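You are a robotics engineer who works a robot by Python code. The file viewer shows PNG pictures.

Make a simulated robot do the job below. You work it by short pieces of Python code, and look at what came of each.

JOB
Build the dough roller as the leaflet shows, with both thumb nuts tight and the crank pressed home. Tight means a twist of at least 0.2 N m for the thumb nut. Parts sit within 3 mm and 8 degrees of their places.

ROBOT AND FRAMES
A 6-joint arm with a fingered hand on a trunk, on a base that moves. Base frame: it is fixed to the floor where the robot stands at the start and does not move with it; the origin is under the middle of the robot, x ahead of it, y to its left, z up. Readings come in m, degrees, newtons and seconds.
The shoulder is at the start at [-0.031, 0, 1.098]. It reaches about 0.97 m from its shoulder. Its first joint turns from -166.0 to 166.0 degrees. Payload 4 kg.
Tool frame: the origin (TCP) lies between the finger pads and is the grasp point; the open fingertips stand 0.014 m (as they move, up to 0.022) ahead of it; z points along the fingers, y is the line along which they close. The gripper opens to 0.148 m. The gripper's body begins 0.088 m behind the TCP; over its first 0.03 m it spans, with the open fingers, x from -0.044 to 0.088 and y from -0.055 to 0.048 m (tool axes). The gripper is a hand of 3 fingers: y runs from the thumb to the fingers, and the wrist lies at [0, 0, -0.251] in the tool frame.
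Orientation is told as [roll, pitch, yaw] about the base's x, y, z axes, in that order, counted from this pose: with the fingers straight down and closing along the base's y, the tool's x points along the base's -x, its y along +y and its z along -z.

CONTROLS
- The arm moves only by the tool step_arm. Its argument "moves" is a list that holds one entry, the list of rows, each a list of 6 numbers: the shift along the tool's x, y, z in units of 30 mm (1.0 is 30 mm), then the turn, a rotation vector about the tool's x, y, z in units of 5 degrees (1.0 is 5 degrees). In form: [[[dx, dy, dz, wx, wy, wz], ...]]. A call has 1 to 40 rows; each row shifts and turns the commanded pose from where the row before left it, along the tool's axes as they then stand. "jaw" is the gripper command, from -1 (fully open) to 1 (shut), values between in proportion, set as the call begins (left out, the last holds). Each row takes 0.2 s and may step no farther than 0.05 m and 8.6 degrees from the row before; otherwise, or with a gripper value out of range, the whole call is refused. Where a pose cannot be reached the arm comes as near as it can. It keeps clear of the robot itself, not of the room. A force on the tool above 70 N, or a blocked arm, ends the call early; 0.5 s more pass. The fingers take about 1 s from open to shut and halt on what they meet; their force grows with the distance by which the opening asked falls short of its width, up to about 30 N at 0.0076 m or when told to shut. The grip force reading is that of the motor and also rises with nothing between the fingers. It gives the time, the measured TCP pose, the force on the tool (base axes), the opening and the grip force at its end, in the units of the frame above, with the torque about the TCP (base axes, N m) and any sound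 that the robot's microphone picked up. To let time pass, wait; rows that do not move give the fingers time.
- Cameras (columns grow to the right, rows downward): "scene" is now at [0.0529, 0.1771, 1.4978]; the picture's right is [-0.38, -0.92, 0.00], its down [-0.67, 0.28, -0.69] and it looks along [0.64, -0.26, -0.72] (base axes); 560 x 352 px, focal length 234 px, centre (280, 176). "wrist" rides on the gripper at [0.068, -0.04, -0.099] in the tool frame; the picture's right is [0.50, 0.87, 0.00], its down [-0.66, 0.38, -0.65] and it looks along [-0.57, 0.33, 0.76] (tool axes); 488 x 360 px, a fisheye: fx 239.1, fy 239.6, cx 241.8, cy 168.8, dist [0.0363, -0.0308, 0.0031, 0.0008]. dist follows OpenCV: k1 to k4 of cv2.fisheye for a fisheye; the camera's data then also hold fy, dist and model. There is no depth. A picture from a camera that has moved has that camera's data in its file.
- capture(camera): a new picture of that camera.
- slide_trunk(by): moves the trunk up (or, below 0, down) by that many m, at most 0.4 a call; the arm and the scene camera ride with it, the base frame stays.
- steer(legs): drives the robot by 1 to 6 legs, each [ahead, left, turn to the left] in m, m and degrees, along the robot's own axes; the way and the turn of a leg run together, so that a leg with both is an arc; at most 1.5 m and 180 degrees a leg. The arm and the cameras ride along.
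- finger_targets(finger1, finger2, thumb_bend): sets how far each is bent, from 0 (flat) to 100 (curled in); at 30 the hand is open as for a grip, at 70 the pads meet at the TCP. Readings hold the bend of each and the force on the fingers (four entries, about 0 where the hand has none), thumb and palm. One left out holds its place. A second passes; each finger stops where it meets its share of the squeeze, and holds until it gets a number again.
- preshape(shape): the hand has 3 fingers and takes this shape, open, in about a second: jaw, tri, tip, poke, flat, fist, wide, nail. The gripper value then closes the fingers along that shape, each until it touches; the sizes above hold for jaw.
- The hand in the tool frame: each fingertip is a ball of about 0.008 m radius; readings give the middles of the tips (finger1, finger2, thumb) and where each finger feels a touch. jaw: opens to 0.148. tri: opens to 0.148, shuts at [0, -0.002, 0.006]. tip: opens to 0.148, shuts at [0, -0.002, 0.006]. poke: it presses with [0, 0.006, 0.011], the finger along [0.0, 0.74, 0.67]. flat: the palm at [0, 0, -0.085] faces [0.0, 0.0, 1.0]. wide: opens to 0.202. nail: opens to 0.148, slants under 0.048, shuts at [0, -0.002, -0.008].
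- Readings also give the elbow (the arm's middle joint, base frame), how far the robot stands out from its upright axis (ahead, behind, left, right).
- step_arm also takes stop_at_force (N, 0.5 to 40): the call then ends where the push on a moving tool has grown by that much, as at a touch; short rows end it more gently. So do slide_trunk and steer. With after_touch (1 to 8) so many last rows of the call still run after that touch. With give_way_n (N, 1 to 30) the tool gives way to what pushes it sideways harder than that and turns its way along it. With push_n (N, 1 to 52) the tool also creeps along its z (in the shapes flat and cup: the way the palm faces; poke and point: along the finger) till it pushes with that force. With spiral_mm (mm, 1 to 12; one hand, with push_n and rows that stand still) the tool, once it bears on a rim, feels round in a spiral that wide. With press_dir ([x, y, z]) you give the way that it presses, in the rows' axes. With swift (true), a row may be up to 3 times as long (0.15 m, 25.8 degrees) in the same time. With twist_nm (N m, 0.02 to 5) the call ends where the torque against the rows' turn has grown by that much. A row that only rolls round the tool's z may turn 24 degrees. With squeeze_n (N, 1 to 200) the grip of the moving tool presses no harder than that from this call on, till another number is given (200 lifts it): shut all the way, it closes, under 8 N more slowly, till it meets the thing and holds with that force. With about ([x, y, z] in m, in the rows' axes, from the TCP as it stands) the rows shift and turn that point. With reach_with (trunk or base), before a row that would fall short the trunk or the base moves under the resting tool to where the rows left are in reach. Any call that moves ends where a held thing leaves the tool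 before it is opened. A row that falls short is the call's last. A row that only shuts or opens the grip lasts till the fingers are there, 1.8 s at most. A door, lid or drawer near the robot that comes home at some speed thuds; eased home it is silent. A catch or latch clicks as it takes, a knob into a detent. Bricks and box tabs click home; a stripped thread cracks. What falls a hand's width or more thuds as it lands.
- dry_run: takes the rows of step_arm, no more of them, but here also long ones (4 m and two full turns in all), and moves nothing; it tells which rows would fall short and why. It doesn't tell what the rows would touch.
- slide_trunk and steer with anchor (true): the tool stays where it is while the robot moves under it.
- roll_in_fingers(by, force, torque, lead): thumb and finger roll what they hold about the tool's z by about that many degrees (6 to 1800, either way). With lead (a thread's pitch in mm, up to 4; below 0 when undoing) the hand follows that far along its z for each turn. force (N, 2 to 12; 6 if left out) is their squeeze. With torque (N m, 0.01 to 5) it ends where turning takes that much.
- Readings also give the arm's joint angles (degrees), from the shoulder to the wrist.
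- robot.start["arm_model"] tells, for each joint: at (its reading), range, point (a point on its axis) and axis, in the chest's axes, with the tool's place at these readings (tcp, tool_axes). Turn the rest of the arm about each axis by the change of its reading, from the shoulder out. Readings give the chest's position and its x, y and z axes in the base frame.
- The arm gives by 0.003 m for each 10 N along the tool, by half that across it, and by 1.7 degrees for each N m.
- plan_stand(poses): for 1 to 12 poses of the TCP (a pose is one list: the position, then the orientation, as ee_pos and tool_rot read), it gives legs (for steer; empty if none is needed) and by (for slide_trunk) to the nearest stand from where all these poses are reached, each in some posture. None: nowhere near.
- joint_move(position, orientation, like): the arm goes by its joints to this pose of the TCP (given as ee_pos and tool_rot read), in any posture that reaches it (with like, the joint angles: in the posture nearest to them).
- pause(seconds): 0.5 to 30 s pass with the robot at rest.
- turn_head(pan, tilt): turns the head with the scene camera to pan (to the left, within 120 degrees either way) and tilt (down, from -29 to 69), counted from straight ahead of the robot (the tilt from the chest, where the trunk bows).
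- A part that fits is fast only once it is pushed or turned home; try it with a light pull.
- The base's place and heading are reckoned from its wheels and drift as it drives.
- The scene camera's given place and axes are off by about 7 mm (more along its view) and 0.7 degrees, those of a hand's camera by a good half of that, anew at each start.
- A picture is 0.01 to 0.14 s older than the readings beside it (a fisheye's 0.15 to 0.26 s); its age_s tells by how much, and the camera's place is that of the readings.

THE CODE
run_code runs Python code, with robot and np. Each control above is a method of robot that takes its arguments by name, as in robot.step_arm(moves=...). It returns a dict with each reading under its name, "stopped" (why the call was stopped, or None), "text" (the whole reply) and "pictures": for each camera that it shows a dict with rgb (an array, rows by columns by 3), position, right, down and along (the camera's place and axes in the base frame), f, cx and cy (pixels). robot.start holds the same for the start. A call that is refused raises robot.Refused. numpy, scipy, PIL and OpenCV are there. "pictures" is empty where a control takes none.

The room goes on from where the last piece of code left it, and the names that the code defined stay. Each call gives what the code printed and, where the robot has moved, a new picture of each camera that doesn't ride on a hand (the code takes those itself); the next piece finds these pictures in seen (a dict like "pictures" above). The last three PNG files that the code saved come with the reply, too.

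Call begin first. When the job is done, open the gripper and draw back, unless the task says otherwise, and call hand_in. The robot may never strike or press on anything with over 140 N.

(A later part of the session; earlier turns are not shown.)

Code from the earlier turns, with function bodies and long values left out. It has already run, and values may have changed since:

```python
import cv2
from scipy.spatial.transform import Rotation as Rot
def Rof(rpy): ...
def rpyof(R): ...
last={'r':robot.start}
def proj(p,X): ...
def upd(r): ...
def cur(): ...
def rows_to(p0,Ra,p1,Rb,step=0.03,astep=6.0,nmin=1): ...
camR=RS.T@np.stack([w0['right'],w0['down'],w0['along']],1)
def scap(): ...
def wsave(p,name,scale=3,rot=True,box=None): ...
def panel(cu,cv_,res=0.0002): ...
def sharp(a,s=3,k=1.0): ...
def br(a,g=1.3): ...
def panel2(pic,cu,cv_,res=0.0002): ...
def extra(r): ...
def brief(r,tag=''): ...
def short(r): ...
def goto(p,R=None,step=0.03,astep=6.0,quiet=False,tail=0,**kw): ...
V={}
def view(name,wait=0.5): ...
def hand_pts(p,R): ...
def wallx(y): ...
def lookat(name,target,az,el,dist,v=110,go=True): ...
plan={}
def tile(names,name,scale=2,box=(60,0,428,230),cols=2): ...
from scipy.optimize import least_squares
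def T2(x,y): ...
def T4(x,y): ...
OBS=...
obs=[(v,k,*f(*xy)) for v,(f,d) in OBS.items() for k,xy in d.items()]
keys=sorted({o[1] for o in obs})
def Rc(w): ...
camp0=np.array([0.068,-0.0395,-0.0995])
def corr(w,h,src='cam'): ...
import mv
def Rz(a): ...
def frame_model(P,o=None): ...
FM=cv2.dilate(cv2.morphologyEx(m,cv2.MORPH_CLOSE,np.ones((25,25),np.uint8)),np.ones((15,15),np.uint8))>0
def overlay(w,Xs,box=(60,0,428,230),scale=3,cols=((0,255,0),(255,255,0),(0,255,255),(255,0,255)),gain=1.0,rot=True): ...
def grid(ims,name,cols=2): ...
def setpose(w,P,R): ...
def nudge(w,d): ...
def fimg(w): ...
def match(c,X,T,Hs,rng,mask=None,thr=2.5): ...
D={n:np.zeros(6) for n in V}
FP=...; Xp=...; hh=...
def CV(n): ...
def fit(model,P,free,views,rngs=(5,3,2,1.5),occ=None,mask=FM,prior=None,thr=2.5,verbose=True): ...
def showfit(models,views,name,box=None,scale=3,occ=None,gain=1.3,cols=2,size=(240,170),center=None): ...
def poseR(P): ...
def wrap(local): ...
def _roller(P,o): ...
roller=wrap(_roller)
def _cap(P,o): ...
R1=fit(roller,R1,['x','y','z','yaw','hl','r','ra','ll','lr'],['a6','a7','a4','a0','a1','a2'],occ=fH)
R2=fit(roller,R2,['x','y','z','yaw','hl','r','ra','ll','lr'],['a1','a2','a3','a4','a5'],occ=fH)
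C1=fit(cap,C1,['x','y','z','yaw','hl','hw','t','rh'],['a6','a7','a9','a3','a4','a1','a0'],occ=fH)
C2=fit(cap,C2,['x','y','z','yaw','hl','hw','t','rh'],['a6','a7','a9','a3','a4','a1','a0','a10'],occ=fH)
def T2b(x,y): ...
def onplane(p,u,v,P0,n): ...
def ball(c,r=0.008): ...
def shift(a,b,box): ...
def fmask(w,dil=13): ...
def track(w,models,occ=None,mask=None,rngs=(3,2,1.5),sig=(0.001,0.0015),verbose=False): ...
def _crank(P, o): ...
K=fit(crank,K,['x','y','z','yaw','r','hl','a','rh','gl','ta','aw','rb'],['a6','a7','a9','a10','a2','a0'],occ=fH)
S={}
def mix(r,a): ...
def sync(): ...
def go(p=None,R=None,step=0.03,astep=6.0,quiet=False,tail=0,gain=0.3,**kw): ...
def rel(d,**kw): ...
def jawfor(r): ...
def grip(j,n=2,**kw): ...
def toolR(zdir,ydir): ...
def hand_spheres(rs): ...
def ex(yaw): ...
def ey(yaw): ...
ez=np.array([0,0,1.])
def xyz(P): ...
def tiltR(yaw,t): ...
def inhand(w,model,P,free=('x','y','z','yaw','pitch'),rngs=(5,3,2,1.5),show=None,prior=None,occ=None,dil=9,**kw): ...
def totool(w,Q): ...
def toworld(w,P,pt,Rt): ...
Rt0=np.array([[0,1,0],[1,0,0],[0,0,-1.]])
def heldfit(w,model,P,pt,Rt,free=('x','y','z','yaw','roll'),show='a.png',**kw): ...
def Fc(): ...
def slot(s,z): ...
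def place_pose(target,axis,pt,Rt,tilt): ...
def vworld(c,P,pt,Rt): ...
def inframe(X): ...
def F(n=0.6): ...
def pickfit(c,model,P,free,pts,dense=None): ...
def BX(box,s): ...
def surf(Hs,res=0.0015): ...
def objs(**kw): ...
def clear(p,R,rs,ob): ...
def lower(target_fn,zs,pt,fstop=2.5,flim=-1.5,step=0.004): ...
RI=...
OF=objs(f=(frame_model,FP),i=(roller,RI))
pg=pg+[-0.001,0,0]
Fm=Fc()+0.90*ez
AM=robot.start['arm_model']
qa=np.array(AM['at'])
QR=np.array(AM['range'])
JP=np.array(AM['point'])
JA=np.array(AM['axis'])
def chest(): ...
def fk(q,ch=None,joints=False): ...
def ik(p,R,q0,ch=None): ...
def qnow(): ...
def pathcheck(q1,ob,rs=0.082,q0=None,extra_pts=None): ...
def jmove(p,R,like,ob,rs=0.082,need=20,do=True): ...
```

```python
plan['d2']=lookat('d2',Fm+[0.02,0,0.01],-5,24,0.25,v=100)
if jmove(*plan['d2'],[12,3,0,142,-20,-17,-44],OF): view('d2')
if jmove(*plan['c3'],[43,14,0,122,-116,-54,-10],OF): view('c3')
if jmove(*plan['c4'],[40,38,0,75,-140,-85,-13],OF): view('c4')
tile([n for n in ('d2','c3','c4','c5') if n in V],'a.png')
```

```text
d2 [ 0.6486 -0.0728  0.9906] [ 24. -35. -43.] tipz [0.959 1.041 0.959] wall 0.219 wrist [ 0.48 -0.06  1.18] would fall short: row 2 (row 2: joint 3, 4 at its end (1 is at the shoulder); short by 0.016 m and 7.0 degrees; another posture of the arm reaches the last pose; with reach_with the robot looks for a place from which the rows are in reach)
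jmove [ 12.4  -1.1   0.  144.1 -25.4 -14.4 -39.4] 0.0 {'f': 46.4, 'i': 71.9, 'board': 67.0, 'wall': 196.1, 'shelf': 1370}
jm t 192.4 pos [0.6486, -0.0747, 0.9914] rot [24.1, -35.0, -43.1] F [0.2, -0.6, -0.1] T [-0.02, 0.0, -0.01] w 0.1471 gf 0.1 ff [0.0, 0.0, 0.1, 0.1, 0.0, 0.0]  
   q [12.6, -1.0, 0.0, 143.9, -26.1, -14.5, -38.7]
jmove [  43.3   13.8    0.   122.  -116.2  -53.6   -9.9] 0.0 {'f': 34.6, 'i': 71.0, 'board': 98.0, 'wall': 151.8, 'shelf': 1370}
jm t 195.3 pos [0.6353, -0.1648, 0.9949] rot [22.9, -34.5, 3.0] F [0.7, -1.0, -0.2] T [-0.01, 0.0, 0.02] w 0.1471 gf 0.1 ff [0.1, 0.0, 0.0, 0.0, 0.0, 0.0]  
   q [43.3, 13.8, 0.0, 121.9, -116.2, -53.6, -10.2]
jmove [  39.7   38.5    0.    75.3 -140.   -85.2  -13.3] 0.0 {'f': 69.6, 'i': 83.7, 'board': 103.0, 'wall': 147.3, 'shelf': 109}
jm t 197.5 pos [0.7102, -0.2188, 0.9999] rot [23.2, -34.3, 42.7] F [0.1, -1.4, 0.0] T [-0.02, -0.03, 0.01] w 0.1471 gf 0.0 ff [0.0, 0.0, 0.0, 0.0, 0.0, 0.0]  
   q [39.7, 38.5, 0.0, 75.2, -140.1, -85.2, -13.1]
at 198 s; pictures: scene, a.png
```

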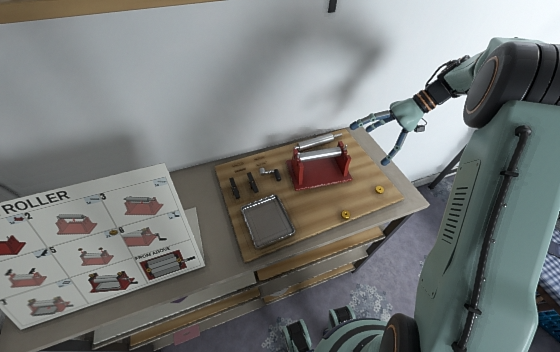

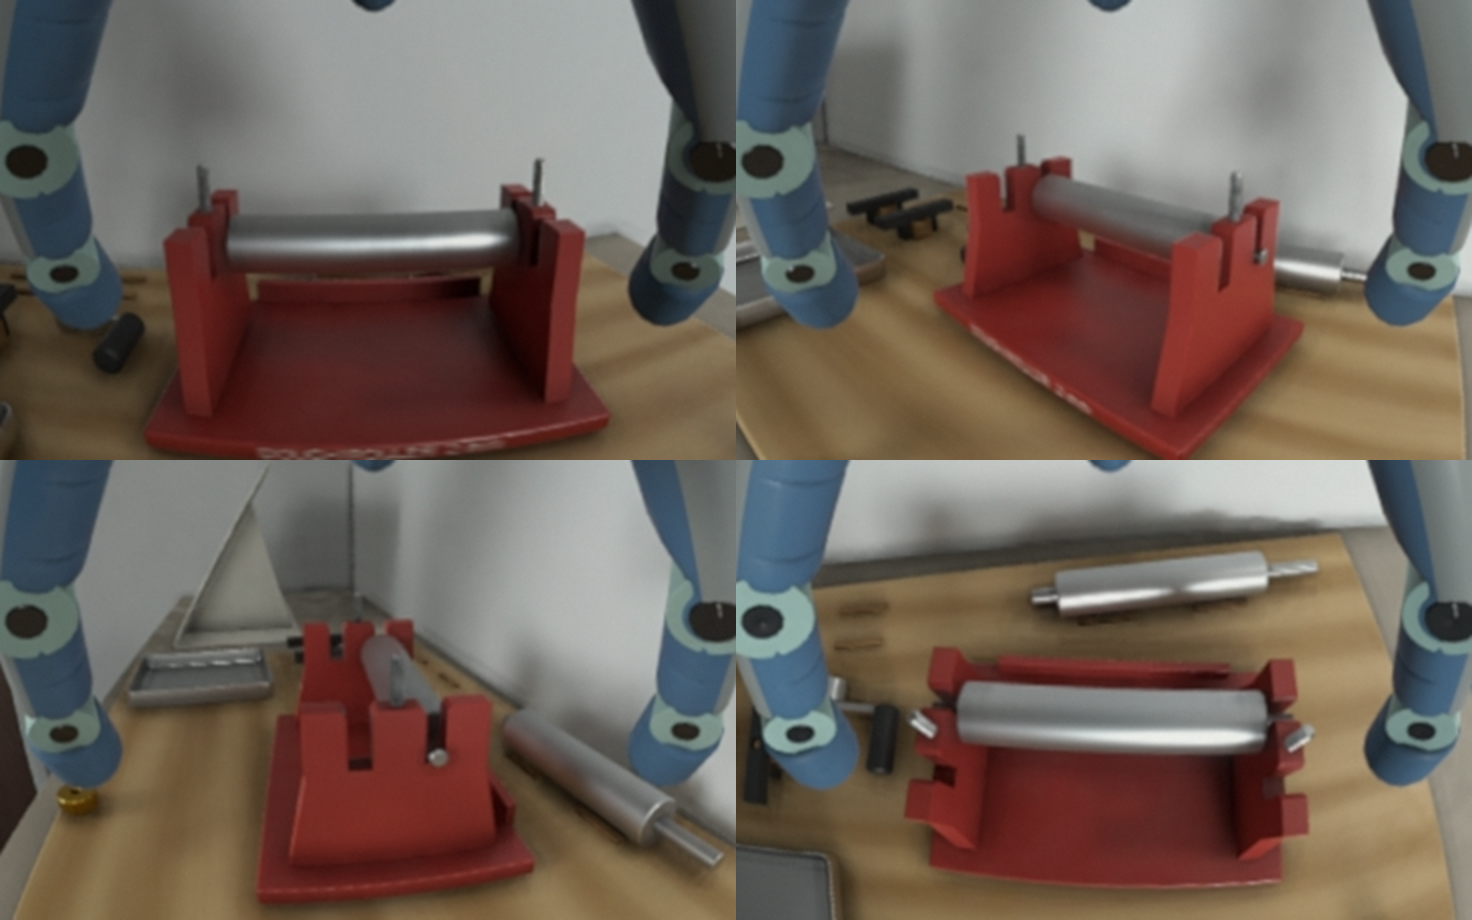

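```python
def frame_model(P,o=None):
    C=np.array([P['x'],P['y'],0]); R=Rz(P['yaw']); L=[];Hs=[]
    ol=np.array([0.3,0.2,1.5]) if o is None else R.T@(o-C)
    hd,hw,z0=P['hd'],P['hw'],P['z0']
    cs=[(-hd,-hw),(hd,-hw),(hd,hw),(-hd,hw)]
    for i in range(4):
        L.append(mv.seg((*cs[i],z0),(*cs[(i+1)%4],z0),12,0.06))
        L.append(mv.seg((*cs[i],z0-P['th']),(*cs[(i+1)%4],z0-P['th']),8,0.06))
    Hs.append(mv.boxv((-hd,-hw,z0-P['th']),(hd,hw,z0)))
    Hs.append(mv.boxv((hd-0.007,-0.07,z0),(hd+0.001,0.07,z0+0.015)))
    tw,zt,sa,sw,zs,bw,zk=P['tw'],P['zt'],P['sa'],P['sw'],P['zs'],P['bw'],P['zk']
    prof=[(-bw,z0),(-tw,zk),(-tw,zt),(-sa-sw,zt),(-sa-sw,zs),(-sa+sw,zs),(-sa+sw,zt),(sa-sw,zt),(sa-sw,zs),(sa+sw,zs),(sa+sw,zt),(tw,zt),(tw,zk),(bw,z0)]
    for s in (1,-1):
        for b in (s*P['bi'],s*P['bo']):
            for i in range(len(prof)):
                a,c=prof[i],prof[(i+1)%len(prof)]; ln=np.hypot(a[0]-c[0],a[1]-c[1])
                L.append(mv.seg((a[0],b,a[1]),(c[0],b,c[1]),3 if ln<0.03 else 7,0.28 if ln<0.03 else 0.1))
        for k in (0,2,4,5,8,9,11,13): a,z=prof[k]; L.append(mv.seg((a,s*P['bi'],z),(a,s*P['bo'],z),2,0.35))
        b0,b1=sorted((s*P['bi'],s*P['bo']))
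        for a0,a1 in ((-tw,-sa-sw),(-sa+sw,sa-sw),(sa+sw,tw)): Hs.append(mv.boxv((a0,b0,zs),(a1,b1,zt)))
        Hs.append(np.array([[k*w_,b,z] for k in(1,-1) for b in(b0,b1) for w_,z in((bw,z0),(tw,min(zk,zs-1e-4)),(tw,zs))]))
        bm=(b0+b1)/2
        L+=mv.sil((0,bm,zt),(0,bm,P['zp']),P['sr'],ol,4,0.25)
        Hs.append(mv.cylv((0,bm,zt),(0,bm,P['zp']),P['sr'],12))
    X,T=mv.cat(L)
    return X@R.T+C,T@R.T,[h@R.T+C for h in Hs]
# shift the old solution by the 4 mm found by touch as a start
dz=0.004
hh[:3]=hh[:3]+camR.T@np.array([0,0,-dz])
for k in('z0','zt','zs','zp'): FP[k]+=dz
FP['zk']=FP['zs']-0.003; FP['th']=0.012
for P_ in (R1,R2,RI,C1,C2,K): P_['z']+=dz
Xp=Xp+[0,0,dz]
NV=['b1','c5','c2','d2','c3','c4']
for n in V: D.setdefault(n,np.zeros(6)); fimg(V[n])
FV=['a5','a2','a1','a3','a4','a0','a10','a8']+NV; allv=list(OBS)+NV
free=['x','y','yaw','z0','hd','hw','bi','bo','tw','zt','sa','sw','zs','sr','bw','zk','th']
sc=np.array([1e-3 if k!='yaw' else 0.3 for k in free])
for rng in (4,3,2,1.5,1.5):
    M={};X0s={}
    for n in FV:
        c=CV(n); X,T,Hs=frame_model(FP,c['position']); M[n]=match(c,X,T,Hs+(roller(RI)[2] if n in NV else []),rng,FM)
    def unpack(x):
        P=dict(FP); P.update({k:FP[k]+x[i]*sc[i] for i,k in enumerate(free)}); i=len(free)
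        h=hh+x[i:i+6]*1e-3; i+=6
        Dd={n:D[n]+x[i+6*j:i+6*j+6]*1e-3 for j,n in enumerate(allv)}; i+=6*len(allv)
        return P,h,Dd,Xp+x[i:].reshape(-1,3)*1e-3
    cache={}
    def res(x):
        P,h,Dd,Xq=unpack(x); out=[]; key=x[:len(free)].tobytes()
        C={n:nudge(corr(V[n],h,'tool'),Dd[n]) for n in allv}
        if key not in cache: cache[key]={n:frame_model(P,C[n]['position'])[0] for n in FV}
        for n in FV:
            idx,e,nn=M[n]; out.append(((proj(C[n],cache[key][n][idx])-e)*nn).sum(1)/0.7)
        out+=[(proj(C[v],Xq[keys.index(k)])[0]-[u,vv])/0.7 for v,k,u,vv in obs]
        out+=[Dd[n]/np.r_[[0.0005]*3,[0.001]*3] for n in allv]+[h[:3]/0.004,h[3:]/0.008]
        return np.concatenate(out)
    so=least_squares(res,np.zeros(len(free)+6+6*len(allv)+Xp.size),loss='soft_l1',max_nfev=4)
    FP,hh,D2,Xp=unpack(so.x); D.update(D2)
    ne=sum(len(M[n][0]) for n in FV); print(rng,ne,'med',np.median(np.abs(so.fun[:ne]))*0.7)
print({k:round(float(v),4) for k,v in FP.items()}); print(hh[:3],np.degrees(hh[3:]))
cP=camp0+camR@hh[:3]; cR=camR@Rot.from_rotvec(hh[3:]).as_matrix(); print('cP',cP)
for n in allv:
    c=CV(n); a=corr(V[n],hh,'tool'); print(n,((c['position']-a['position'])*1000).round(1),np.degrees(D[n][3:]).round(2))
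showfit([(frame_model,FP),(roller,RI)],['c2','d2','c3','c4'],'a.png',size=(250,190))
```

```text
4 2623 med 0.41792431980825484
3 2602 med 0.3688768632858498
2 2551 med 0.33862899449974926
1.5 2493 med 0.32881871588248496
1.5 2494 med 0.32751999194035486
{'x': 0.7338, 'y': -0.0808, 'yaw': -2.8037, 'z0': 0.868, 'hd': 0.0635, 'hw': 0.0995, 'th': 0.0099, 'bi': 0.0722, 'bo': 0.0838, 'tw': 0.0398, 'bw': 0.0496, 'zt': 0.9471, 'sa': 0.016, 'sw': 0.0049, 'zs': 0.9203, 'sr': 0.0026, 'zp': 0.969, 'zk': 0.9171}
[0.0007 0.0007 0.0009] [-0.5118  0.0196  0.3691]
cP [ 0.0673 -0.0383 -0.0993]
a5 [-0.   0.3  0.2] [ 0.03  0.02 -0.02]
a2 [ 0.4 -0.6 -0.1] [-0.11 -0.07 -0.  ]
a3 [-0.3  0.8 -0.4] [-0.01  0.07  0.05]
a4 [ 0.6  0.3 -0.4] [-0.03 -0.01  0.03]
a1 [ 0.3 -0.4  0.2] [ 0.04 -0.02  0.  ]
a6 [-0.1 -0.9 -0.4] [ 0.01 -0.01 -0.01]
a7 [ 0.3 -0.2  0.2] [-0.01 -0.01  0.02]
a9 [ 0.  -0.2 -0. ] [ 0.   -0.01 -0.02]
a8 [ 0.6 -0.   0.8] [-0.   -0.01  0.01]
a10 [-0.5  0.1  0.3] [ 0.01  0.02 -0.09]
a0 [-2.1  0.6  1.5] [ 0.02  0.01 -0.01]
b1 [-0.3  0.3  0.4] [-0.    0.    0.02]
c5 [ 0.5 -0.2 -0.8] [-0.01 -0.01  0.01]
c2 [-0.  -0.7  0.2] [-0.01 -0.02  0.  ]
d2 [ 1.2  1.4 -0.3] [-0.    0.02  0.01]
c3 [-1.  -0.6  0.1] [0.01 0.01 0.  ]
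c4 [-0.8 -0.3  0.5] [-0.01  0.04  0.01]
at 198 s; pictures: a.png
```

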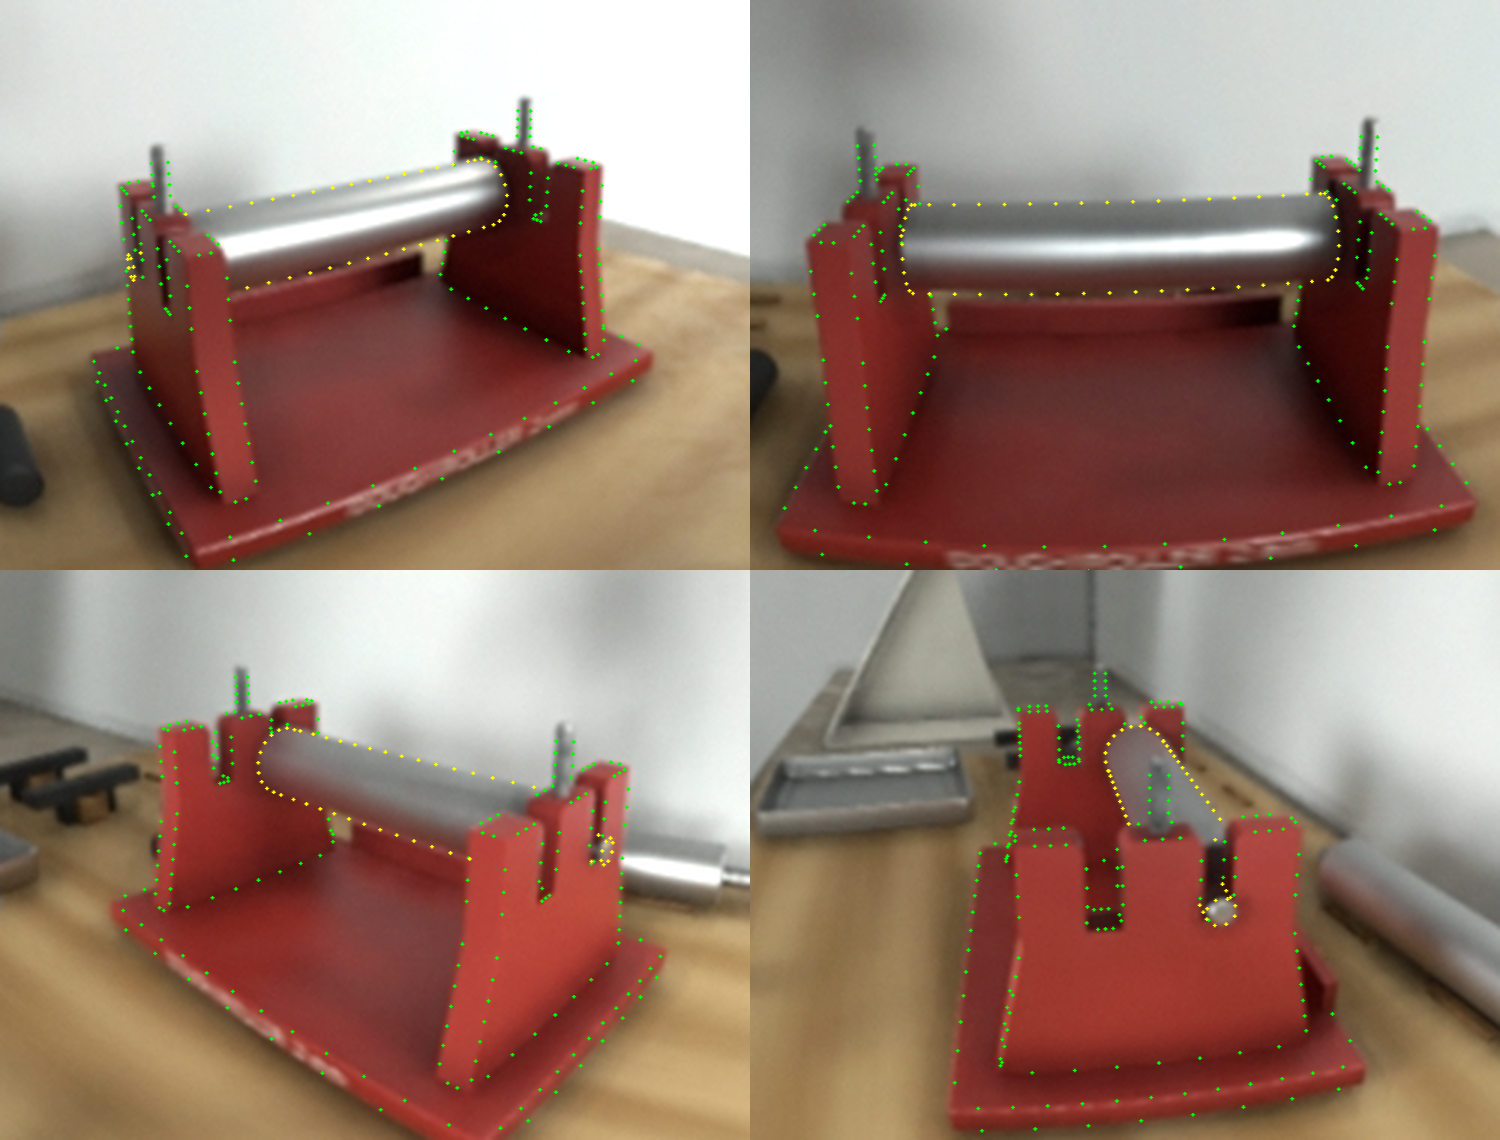

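```python
ZB=0.8545
def clear(p,R,rs,ob):
    Hsp=hand_spheres(rs); X=p+Hsp[:,:3]@R.T; out={}
    for k,t in ob.items():
        d=t.query(X)[0]-Hsp[:,3]; out[k]=(round(float(d.min()*1000),1),int(d.argmin()))
    out['board']=round(float((X[:,2]-Hsp[:,3]).min()-ZB)*1000,1)
    out['wall']=round(float((0.914-0.075*X[:,1]-X[:,0]-Hsp[:,3]).min())*1000,1)
    return out
fH=frame_model(FP)[2]
RI=fit(roller,RI,['x','y','z','yaw','roll','r','hl'],['b1','c5','c2','d2','c3','c4'],occ=fH,rngs=(2,1.5)); print(inframe(xyz(RI)))
R2=fit(roller,R2,['x','y','z','yaw','hl','r','ra','ll','lr'],['a1','a2','a3','a4','a5','c5','c4','b1'],occ=fH+roller(RI)[2],rngs=(2,1.5))
OF=objs(f=(frame_model,FP),i=(roller,RI))
Rg=tiltR(R2['yaw'],4); pg=xyz(R2)-0.002*ey(R2['yaw'])+Rg@[0,0.009,-0.005]; print(pg)
go([0.66,-0.22,1.03],quiet=True)
r=jmove([0.62,-0.2,1.03],Rof([0,0,-30]),[25,10,0,110,0,50,-85],OF)
```

```text
n [55, 62, 44, 48, 47, 44] med px 0.26 {'x': '0.7499±0.0001', 'y': '-0.0820±0.0001', 'z': '0.9249±0.0001', 'yaw': '-2.7006±0.0981', 'roll': '-0.2035±0.1175', 'r': '0.0150±0.0001', 'hl': '0.0699±0.0001'}
[ 0.0161 -0.0004  0.9249]
n [89, 82, 62, 77, 84, 77, 72, 86] med px 0.24 {'x': '0.8599±0.0001', 'y': '-0.1178±0.0001', 'z': '0.8694±0.0002', 'yaw': '6.7129±0.0556', 'hl': '0.0707±0.0001', 'r': '0.0148±0.0001', 'ra': '0.0042±0.0001', 'll': '0.0171±0.0002', 'lr': '0.0446±0.0003'}
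[ 0.8687 -0.1187  0.875 ]
jmove [ 27.6  10.2   0.  105.7   4.9  56.3 -90. ] 0.0 {'f': 62.6, 'i': 94.9, 'board': 128.5, 'wall': 32.1, 'shelf': 19}
  not moved
at 199 s; pictures: scene
```

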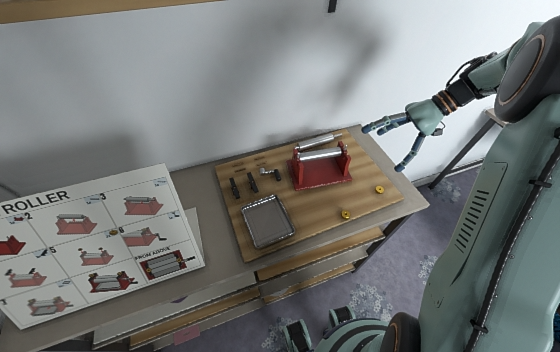

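```python
r=jmove(*plan['c3'],[43,14,0,122,-116,-54,-10],OF)
if r: r=jmove(*plan['d2'],[12,-1,0,144,-25,-14,-39],OF)
if r: r=jmove([0.62,-0.08,1.02],Rof([0,0,-60]),[10,5,0,115,0,50,-40],OF)
if r:
    go([0.80,-0.12,1.018],Rg,jaw=jawfor(0.042))
    go(pg+[-0.004,0,0.06],Rg,step=0.02,quiet=True)
    r=go(pg+[-0.001,0,0.02],Rg,step=0.01,stop_at_force=4,quiet=True)
    r=go(pg+[-0.0005,0,0],Rg,step=0.005,stop_at_force=3)
    w_=view('g7'); Q=inhand(w_,roller,R2,('x','y','z','yaw'),rngs=(3,2,1.5),show='a.png'); pt,Rt=totool(w_,Q); print(pt,Rt[:,1])
```

```text
jmove [  43.2   13.7    0.   122.  -116.2  -53.6   -9.9] 0.0 {'f': 72.5, 'i': 90.2, 'board': 99.4, 'wall': 197.5, 'shelf': 80}
jm t 200.4 pos [0.6348, -0.1659, 0.9953] rot [23.2, -34.2, 2.7] F [-0.8, -0.7, 0.6] T [0.01, 0.0, 0.0] w 0.1471 gf 0.1 ff [0.0, 0.0, 0.0, 0.0, 0.1, 0.1]  
   q [43.3, 13.8, 0.0, 121.8, -116.3, -53.6, -9.8]
jmove [ 12.4  -1.2   0.  144.1 -25.3 -14.4 -39.5] 0.0 {'f': 32.5, 'i': 68.7, 'board': 94.2, 'wall': 151.5, 'shelf': 1370}
jm t 202.8 pos [0.6482, -0.0731, 0.9906] rot [23.8, -35.3, -42.5] F [0.0, -0.4, -0.2] T [-0.01, 0.03, 0.0] w 0.1471 gf 0.0 ff [0.0, 0.0, 0.0, 0.0, 0.0, 0.1]  
   q [12.6, -1.1, 0.0, 144.0, -26.4, -14.4, -38.8]
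jmove [ 11.7   5.2   0.  113.8   2.3  52.3 -43. ] 0.0 {'f': 37.1, 'i': 67.7, 'board': 91.4, 'wall': 191.6, 'shelf': 29}
jm t 204.7 pos [0.6201, -0.0793, 1.0191] rot [0.0, 0.0, -60.2] F [0.1, -0.5, 0.5] T [-0.01, 0.03, 0.0] w 0.1471 gf 0.1 ff [0.1, 0.0, 0.0, 0.0, 0.0, 0.0]  
   q [11.8, 5.2, 0.0, 113.7, 2.2, 52.3, -42.8]
go err[ 1.3 -0.7  0. ] t 206.6 pos [0.8013, -0.1207, 1.018] rot [4.0, -0.2, -83.3] F [-0.1, -0.1, 0.2] T [0.0, -0.01, 0.03] w 0.0664 gf 0.1 ff [0.1, 0.0, 0.0, 0.0, 0.0, 0.1]  
go err[1.1 1.1 1.2] t 211.8 pos [0.8693, -0.1176, 0.8762] rot [4.1, -0.1, -83.1] F [-0.7, -0.3, -0.3] T [0.01, -0.01, 0.0] w 0.067 gf 0.1 ff [0.0, 0.1, 0.0, 0.0, 0.0, 0.0]  
n [59] med px 0.41 {'x': '0.8595±0.0001', 'y': '-0.1172±0.0001', 'z': '0.8700±0.0002', 'yaw': '6.1372±0.1026'}
[ 0.0019 -0.0101  0.0053] [ 0.9999  0.0134 -0.0008]
at 212 s; pictures: scene, a.png
```

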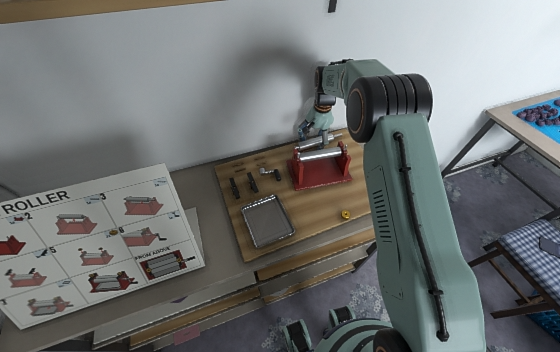

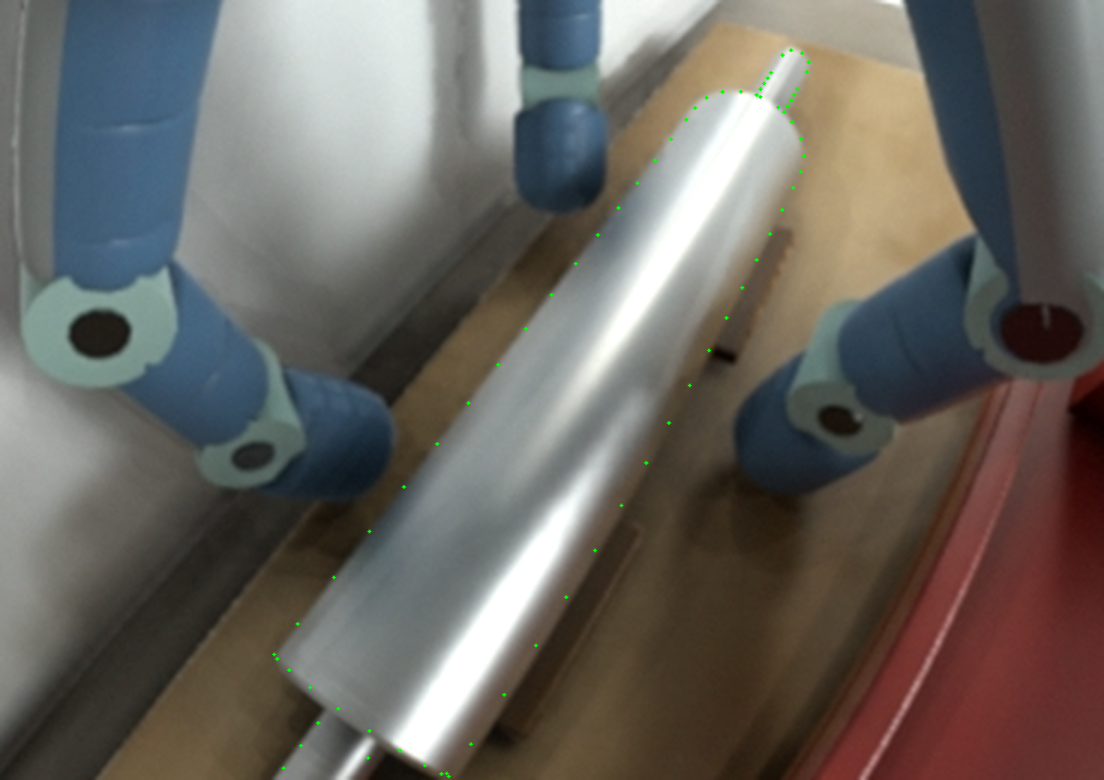

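```python
rel([0,0,-0.0008],quiet=True)
r=grip(1.0,n=8,squeeze_n=12)
r=upd(robot.pause(seconds=1.5)); brief(r); print(r['fingertips'])
rel([0,0,0.008],step=0.003,tail=2)
for i in range(3):
    w_=view('g8',wait=3.0); Q,pt,Rt=heldfit(w_,roller,R2,pt,Rt,rngs=(6,4,2,1.5),verbose=False); print(pt,Rt[:,1],last['r']['mean force'],last['r']['fingertips'],last['r'].get('touch'),last['r']['finger forces'])
```

```text
grip t 216.7 pos [0.8694, -0.1189, 0.8739] rot [3.8, 0.0, -83.0] F [-0.1, 1.2, -0.2] T [0.03, -0.04, -0.03] w 0.0318 gf 11.8 ff [11.2, 5.6, 0.0, 0.1, 12.1, 0.1]  {'mean force': [0.4, 0.28, 0.05], 'touch': [[0.0021, 0.0019, 0.0038], [-0.0069, 0.0029, 0.0024], [-0.0001, -0.029, 0.0039]]}
   tips [[0.0032, 0.0059, 0.0039], [-0.0097, 0.006, 0.0018], [0.0001, -0.0337, 0.0058]]
 t 218.2 pos [0.8694, -0.1189, 0.8738] rot [3.8, 0.0, -83.0] F [0.6, 0.1, 0.2] T [-0.03, -0.04, -0.01] w 0.0314 gf 12.3 ff [12.3, 5.0, 0.0, 0.0, 13.9, 0.1]  {'mean force': [0.0, -0.05, 0.03], 'touch': [[0.0025, 0.0013, 0.0048], [-0.0068, 0.0019, 0.0025], [-0.0004, -0.0289, 0.0041]]}
[[0.0032, 0.006, 0.0047], [-0.01, 0.0065, 0.002], [-0.0003, -0.0341, 0.006]]
go err[ 1.2 -0.8 -0.3] t 219.5 pos [0.8698, -0.119, 0.8822] rot [3.8, 0.0, -83.0] F [-0.3, -0.2, -2.4] T [0.06, -0.03, -0.01] w 0.0313 gf 11.9 ff [12.2, 4.5, 0.0, 0.0, 13.9, 0.0]  {'mean force': [-0.11, 0.01, -2.95], 'touch': [[0.0015, 0.0016, 0.0042], [-0.0084, 0.0012, 0.0024], [0.0001, -0.0288, 0.0036]]}
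[ 0.0005 -0.011   0.0025] [ 0.9995  0.0139 -0.0279] [0.04, -0.05, -2.83] [[0.0027, 0.0051, 0.0054], [-0.0099, 0.0052, 0.0022], [-0.0003, -0.0341, 0.006]] [[0.0027, 0.0009, 0.0035], [-0.0076, 0.001, 0.0029], [0.0001, -0.0291, 0.0044]] [12.0, 4.7, 0.0, 0.0, 14.3, 0.1]
[ 0.0002 -0.0106  0.0043] [ 0.9992  0.0207 -0.0338] [-0.01, 0.06, -3.0] [[0.0027, 0.0051, 0.0054], [-0.0108, 0.0049, 0.0027], [-0.0003, -0.0341, 0.006]] [[0.0029, 0.0015, 0.0049], [-0.0089, 0.0002, 0.0025], [-0.0005, -0.0291, 0.0039]] [11.7, 5.1, 0.0, 0.1, 14.7, 0.0]
[ 0.0001 -0.0105  0.0042] [ 0.9992  0.0188 -0.0353] [-0.13, 0.06, -2.92] [[0.0027, 0.0051, 0.0054], [-0.0108, 0.0049, 0.0027], [-0.0003, -0.0341, 0.006]] [[0.0032, 0.0009, 0.0042], [-0.0089, 0.0012, 0.0033], [0.0002, -0.0288, 0.0036]] [11.8, 5.1, 0.1, 0.1, 14.7, 0.1]
at 228 s; pictures: scene, a.png
```

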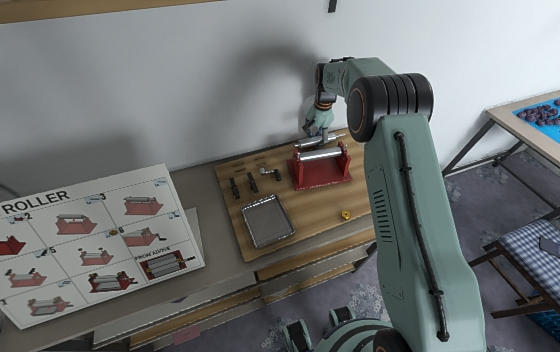

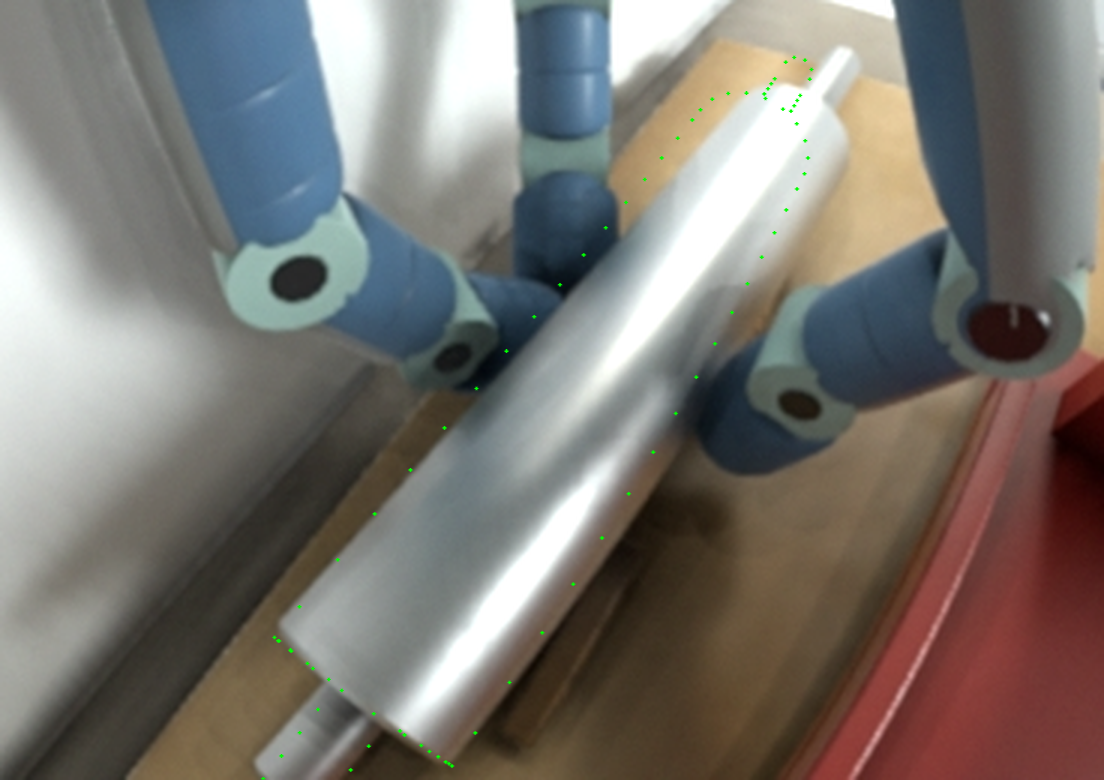

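```python
from scipy.ndimage import map_coordinates
def coarse(c,model,P,free,sig,mask,occ=None,N=120,iters=7,seed=0):
    rs=np.random.RandomState(seed); mu=np.array([P[k] for k in free],float); Cv=np.diag(np.array(sig,float)**2)
    for it in range(iters):
        s=max(0.9,2.6*0.75**it); im=cv2.GaussianBlur(c['rgb'].astype(np.float32),(0,0),s)
        gx=cv2.Sobel(im,cv2.CV_32F,1,0)/8*s; gy=cv2.Sobel(im,cv2.CV_32F,0,1)/8*s
        Pm=dict(P,**dict(zip(free,mu))); X,T,Hs=model(Pm,c['position']); vis=~mv.hidden(c['position'],X,[mv.hull(h) for h in Hs+(occ or [])])
        xs=rs.multivariate_normal(mu,Cv,N); xs[0]=mu; sc=[]
        for x in xs:
            X,T,_=model(dict(P,**dict(zip(free,x))),c['position']); X=X[vis];T=T[vis]
            q=proj(c,X); t=proj(c,X+T*1e-4)-q; t/=np.linalg.norm(t,axis=1)[:,None]
            ok=(q[:,0]>2)&(q[:,0]<485)&(q[:,1]>2)&(q[:,1]<357); qi=np.clip(np.round(q).astype(int),0,[487,359])
            g=np.linalg.norm(gx[qi[:,1],qi[:,0]]*-t[:,1:2]+gy[qi[:,1],qi[:,0]]*t[:,0:1],axis=1); g=np.sqrt(np.minimum(g,25))
            g=np.where(ok&~mask[qi[:,1],qi[:,0]],g,2.0); sc.append(g.mean())
        el=xs[np.argsort(sc)[-N//8:]]; d=el-mu; Cv=0.7*(d.T@d/len(d))+0.2*Cv; mu=el.mean(0)
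    return dict(P,**dict(zip(free,mu)))
def heldfit2(w,model,P,pt,Rt,free=('x','y','z','yaw','roll'),sig=(.003,.003,.003,3,3),show='a.png',verbose=True,occ=None,dil=7):
    fimg(w); Q=coarse(corr(w,hh,'tool'),model,toworld(w,P,np.array(pt),Rt),list(free),sig,fmask(w,dil),occ=occ)
    Q=inhand(w,model,Q,free,rngs=(2.5,1.5,1.5),show=show,verbose=verbose,occ=occ,dil=dil); return (Q,)+totool(w,Q)
Q,pt,Rt=heldfit2(w_,roller,R2,[0.001,-0.014,0.004],Rot.from_euler('z',5,degrees=True).as_matrix()@Rt0); print(pt,Rt[:,1])
```

```text
n [52] med px 0.28 {'x': '0.8548±0.0001', 'y': '-0.1209±0.0001', 'z': '0.8809±0.0003', 'yaw': '0.1088±0.1202', 'roll': '0.5640±0.2641'}
[-0.     -0.0152  0.0002] [ 0.9963  0.0859 -0.0099]
at 228 s; pictures: a.png
```

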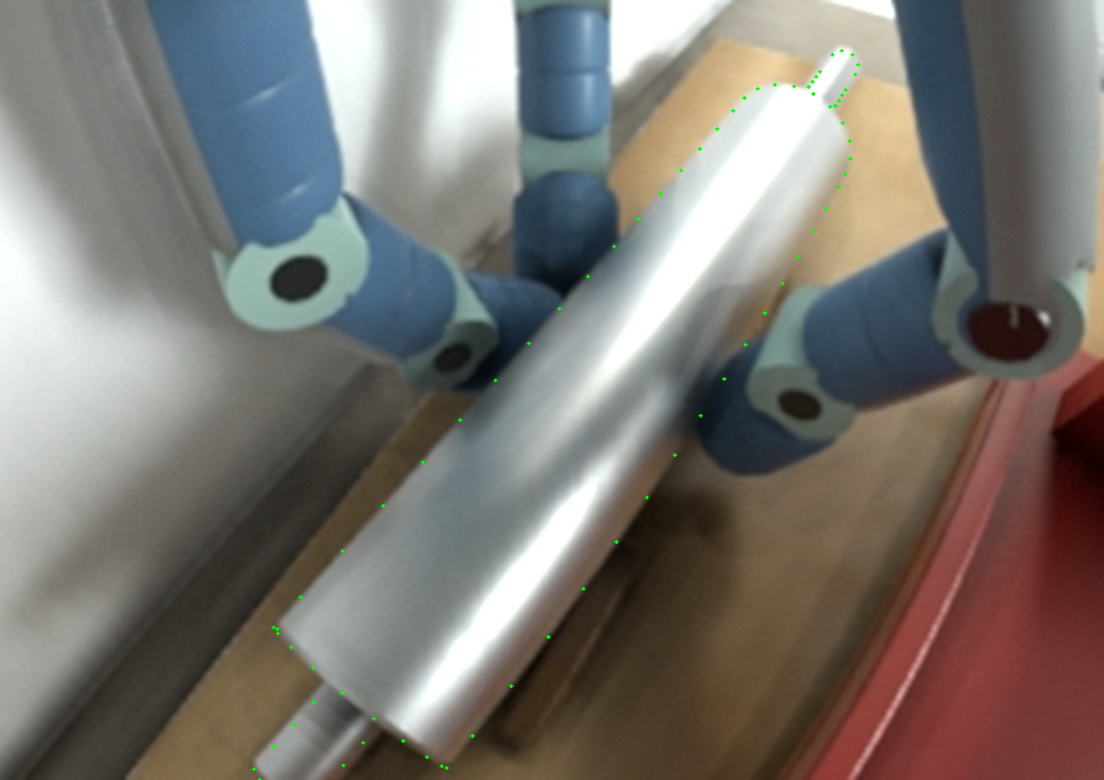

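```python
rel([-0.008,0,0.135],step=0.015)
p,R=place_pose(slot(-1,1.015),ey(FP['yaw']),pt,Rt,18)
go(p,R,step=0.012,astep=3); print(qnow())
w_=view('h8'); Q,pt,Rt=heldfit2(w_,roller,R2,pt,Rt,sig=(.002,.002,.002,2,2)); print(pt,Rt[:,1],last['r']['fingertips'])
p,R=place_pose(slot(-1,1.015),ey(FP['yaw']),pt,Rt,52)
q1,e=ik(p,R,[13,5,0,137,-20,-25,13]); print(q1,e)
for t in np.linspace(0,1,7):
    a,b=fk(qnow()+(q1-qnow())*t); print(a+b@pt,b@Rt[:,1])
for tl in (60,65,68):
    pp,RR=place_pose(slot(-1,0.925),ey(FP['yaw']),pt,Rt,tl); print(tl,ik(pp,RR,q1),clear(pp,RR,[0.008,0.008,0.034],OF),clear(pp,RR,[0.025,0.025,0.04],OF))
```

```text
go err[ 0.2  0.1 -1. ] t 231.4 pos [0.8611, -0.1184, 1.0164] rot [3.8, 0.0, -83.0] F [0.5, -0.2, -3.3] T [0.02, -0.04, -0.02] w 0.0312 gf 12.2 ff [11.5, 4.9, 0.0, 0.0, 14.4, 0.1]  {'touch': [[0.0023, 0.0004, 0.0033], [-0.0089, 0.0002, 0.0031], [0.0003, -0.0286, 0.0038]]}
go err[-1.4  1.1 -0.8] t 234.3 pos [0.7308, -0.0783, 1.0191] rot [17.7, -2.0, -88.4] F [0.8, -0.2, -3.3] T [0.02, -0.06, 0.02] w 0.0317 gf 12.4 ff [11.1, 4.9, 0.0, 0.0, 14.8, 0.0]  {'touch': [[0.0022, 0.0009, 0.0035], [-0.0086, -0.0001, 0.0035], [0.0, -0.0301, 0.0034]]}
[  9.9  10.4   0.  108.3   5.3  34.9 -15.3]
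n [55] med px 0.26 {'x': '0.7169±0.0002', 'y': '-0.0787±0.0001', 'z': '1.0141±0.0003', 'yaw': '-0.1421±0.1918', 'roll': '0.1350±0.3082'}
[-0.0001 -0.015   0.0007] [ 0.996   0.089  -0.0114] [[0.0027, 0.0051, 0.0054], [-0.0108, 0.0049, 0.0027], [-0.0003, -0.0341, 0.006]]
[ 12.1   3.7   0.  135.9 -21.4 -21.6  10.8] 0.0
[ 0.7169 -0.0795  1.0144] [0.0523 0.9986 0.0038]
[ 0.7205 -0.0955  1.0076] [ 0.0869  0.9951 -0.0462]
[ 0.7235 -0.1058  1.0043] [ 0.109   0.9911 -0.0758]
[ 0.7254 -0.1096  1.0038] [ 0.1175  0.9894 -0.085 ]
[ 0.7256 -0.1064  1.0056] [ 0.1109  0.991  -0.0744]
[ 0.7233 -0.0964  1.0094] [ 0.0883  0.995  -0.0453]
[ 0.7178 -0.0797  1.0148] [0.0493 0.9988 0.0012]
60 (array([ 12. ,  22. ,   0. , 141.1, -10.3, -52.3,  -1.7]), 0.0) {'f': (27.3, 44), 'i': (-2.3, 14), 'board': 39.9, 'wall': 177.2} {'f': (22.1, 44), 'i': (-0.4, 14), 'board': 35.6, 'wall': 171.6}
65 (array([ 12.3,  25.2,   0. , 142.6,  -9.7, -61.9,  -2.7]), 0.0) {'f': (22.5, 34), 'i': (-0.6, 14), 'board': 34.9, 'wall': 178.4} {'f': (21.5, 44), 'i': (1.7, 14), 'board': 34.1, 'wall': 173.3}
68 (array([ 12.4,  27.4,   0. , 143.2,  -9.5, -67.6,  -3.2]), 0.0) {'f': (19.4, 34), 'i': (0.4, 14), 'board': 32.0, 'wall': 179.2} {'f': (18.7, 34), 'i': (3.1, 14), 'board': 31.2, 'wall': 174.4}
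at 235 s; pictures: scene, a.png
```

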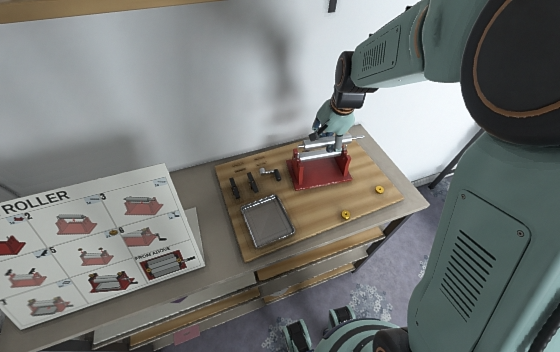

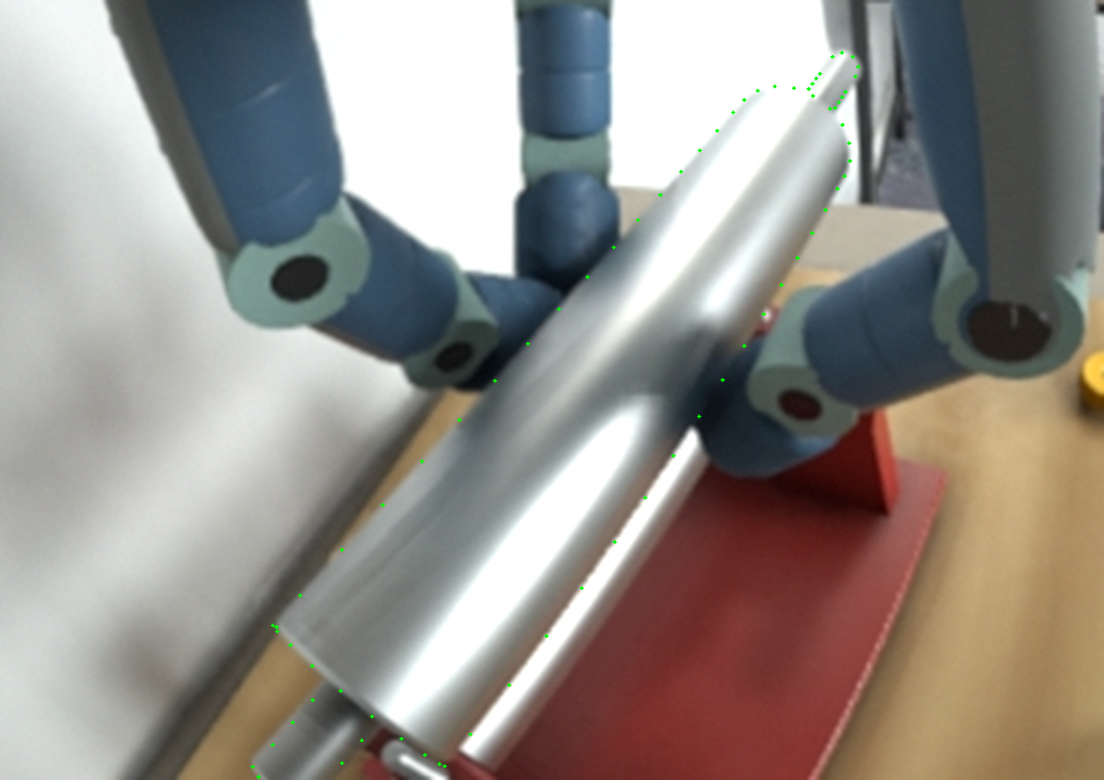

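```python
rel([-0.01,0,0.02],quiet=True)
p,R=place_pose(slot(-1,1.035)+[-0.005,0,0],ey(FP['yaw']),pt,Rt,52)
r=jmove(p,R,q1,OF,rs=0.03,need=15)
if r:
    p,R=place_pose(slot(-1,0.995),ey(FP['yaw']),pt,Rt,66)
    go(p,R,step=0.01,astep=3); print(qnow())
    w_=view('h9'); Q,pt,Rt=heldfit2(w_,roller,R2,pt,Rt,sig=(.002,.002,.002,2,2),show=None); print(pt,Rt[:,1],last['r']['fingertips'])
    print('roller in frame',inframe(xyz(Q)),Rz(FP['yaw']).T@(poseR(Q)@Q['R0'])[:,1])
    showfit([(frame_model,FP),(roller,Q),(roller,RI)],[corr(w_,hh,'tool')],'a.png',box=(10,0,468,300),scale=3,cols=1)
```

```text
go err[-2.   0.5  0.6] t 235.4 pos [0.7198, -0.0785, 1.0402] rot [17.7, -2.0, -88.5] F [-0.5, 0.8, -2.8] T [0.04, -0.02, 0.03] w 0.0317 gf 11.7 ff [11.2, 4.9, 0.0, 0.1, 14.8, 0.0]  {'touch': [[0.0024, 0.001, 0.0035], [-0.0087, 0.0, 0.0029], [0.0003, -0.031, 0.0045]]}
jmove [ 12.4   0.3   0.  135.7 -26.1 -18.4  15.5] 0.0 {'f': 53.2, 'i': 71.2, 'board': 148.5, 'wall': 162.8, 'shelf': 21}
Traceback (most recent call last):
  File "code55", line 4, in <module>
    r=jmove(p,R,q1,OF,rs=0.03,need=15)
  File "code47", line 13, in jmove
    r=upd(robot.joint_move(position=[float(x) for x in p],orientation=[float(x) for x in rpyof(R)],like=[float(x) for x in q]))
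          ~~~~~~~~~~~~~~~~^^^^^^^^^^^^^^^^^^^^^^^^^^^^^^^^^^^^^^^^^^^^^^^^^^^^^^^^^^^^^^^^^^^^^^^^^^^^^^^^^^^^^^^^^^^^^^^^^^^^
Refused: it found no way there; nothing moved
at 235 s; pictures: scene
```

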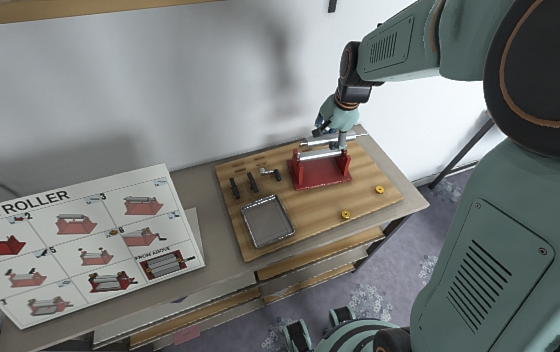

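```python
def jrows(q1,n):
    q0=qnow(); poses=[fk(q0+(np.array(q1)-q0)*t) for t in np.linspace(0,1,n+1)]; rows=[]
    for (a,A),(b,B) in zip(poses[:-1],poses[1:]): rows+=rows_to(a,A,b,B,0.045,8.0)
    return rows,poses
p,R=place_pose(slot(-1,1.035)+[-0.005,0,0],ey(FP['yaw']),pt,Rt,52)
q1,e=ik(p,R,[13,5,0,137,-20,-25,13]); print(qnow(),q1)
rows,poses=jrows(q1,18)
print(robot.dry_run(moves=[rows])['text'])
```

```text
[ 10.3   7.5   0.  108.8   5.4  37.2 -15.6] [ 12.4   0.3   0.  135.7 -26.1 -18.4  15.5]
every row is in reach
fingertips at the last pose, as now bent (base frame): [[0.729, -0.075, 1.048], [0.727, -0.089, 1.05], [0.706, -0.08, 1.017]]
at 235 s; pictures: scene
```

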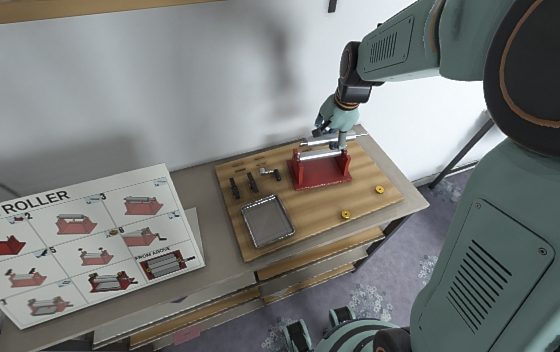

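```python
r=upd(robot.step_arm(moves=[rows])); brief(r); sync(); print(qnow())
if abs(qnow()[4]-q1[4])<20 and not r['stopped']:
    p,R=place_pose(slot(-1,0.995),ey(FP['yaw']),pt,Rt,66)
    go(p,R,step=0.01,astep=3); print(qnow())
    w_=view('h9'); Q,pt,Rt=heldfit2(w_,roller,R2,pt,Rt,sig=(.002,.002,.002,2,2),show=None); print(pt,Rt[:,1],last['r']['fingertips'])
    print('roller in frame',inframe(xyz(Q)),Rz(FP['yaw']).T@(poseR(Q)@Q['R0'])[:,1])
    showfit([(frame_model,FP),(roller,Q),(roller,RI)],[corr(w_,hh,'tool')],'a.png',box=(10,0,468,300),scale=3,cols=1)
```

```text
t 239.3 pos [0.7216, -0.0775, 1.0477] rot [52.0, -4.1, -90.0] F [-0.3, -0.2, -2.9] T [0.02, -0.06, -0.02] w 0.0315 gf 11.6 ff [11.1, 4.3, 0.0, 0.0, 15.0, 0.0]  {'touch': [[0.0016, -0.0003, 0.0036], [-0.0091, 0.0001, 0.003], [0.0, -0.0295, 0.0041]]}
[ 12.5   0.4   0.  135.7 -26.9 -18.6  16.3]
go err[ 2.1 -0.1 -1.6] t 240.7 pos [0.7255, -0.0789, 1.0073] rot [66.0, -5.2, -91.3] F [-0.1, -0.4, -3.9] T [0.0, -0.01, 0.0] w 0.0315 gf 12.0 ff [10.9, 4.0, 0.0, 0.0, 15.2, 0.0]  {'touch': [[0.0017, 0.0001, 0.0035], [-0.01, 0.0001, 0.0033], [-0.0007, -0.0296, 0.0044]]}
[ 12.8  12.5   0.  143.4 -11.6 -51.2  -0.3]
n [62] med px 0.28 {'x': '0.7191±0.0003', 'y': '-0.0802±0.0001', 'z': '0.9932±0.0001', 'yaw': '2.5215±0.2318', 'roll': '0.1124±0.0732'}
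[-0.0003 -0.0157  0.0002] [ 0.996   0.0729 -0.0524] [[0.0033, 0.0037, 0.0042], [-0.0108, 0.0049, 0.0027], [0.0006, -0.0351, 0.0057]]
roller in frame [-0.0147 -0.0001  0.9932] [-0.0445  0.999  -0.0027]
at 241 s; pictures: scene, a.png
```

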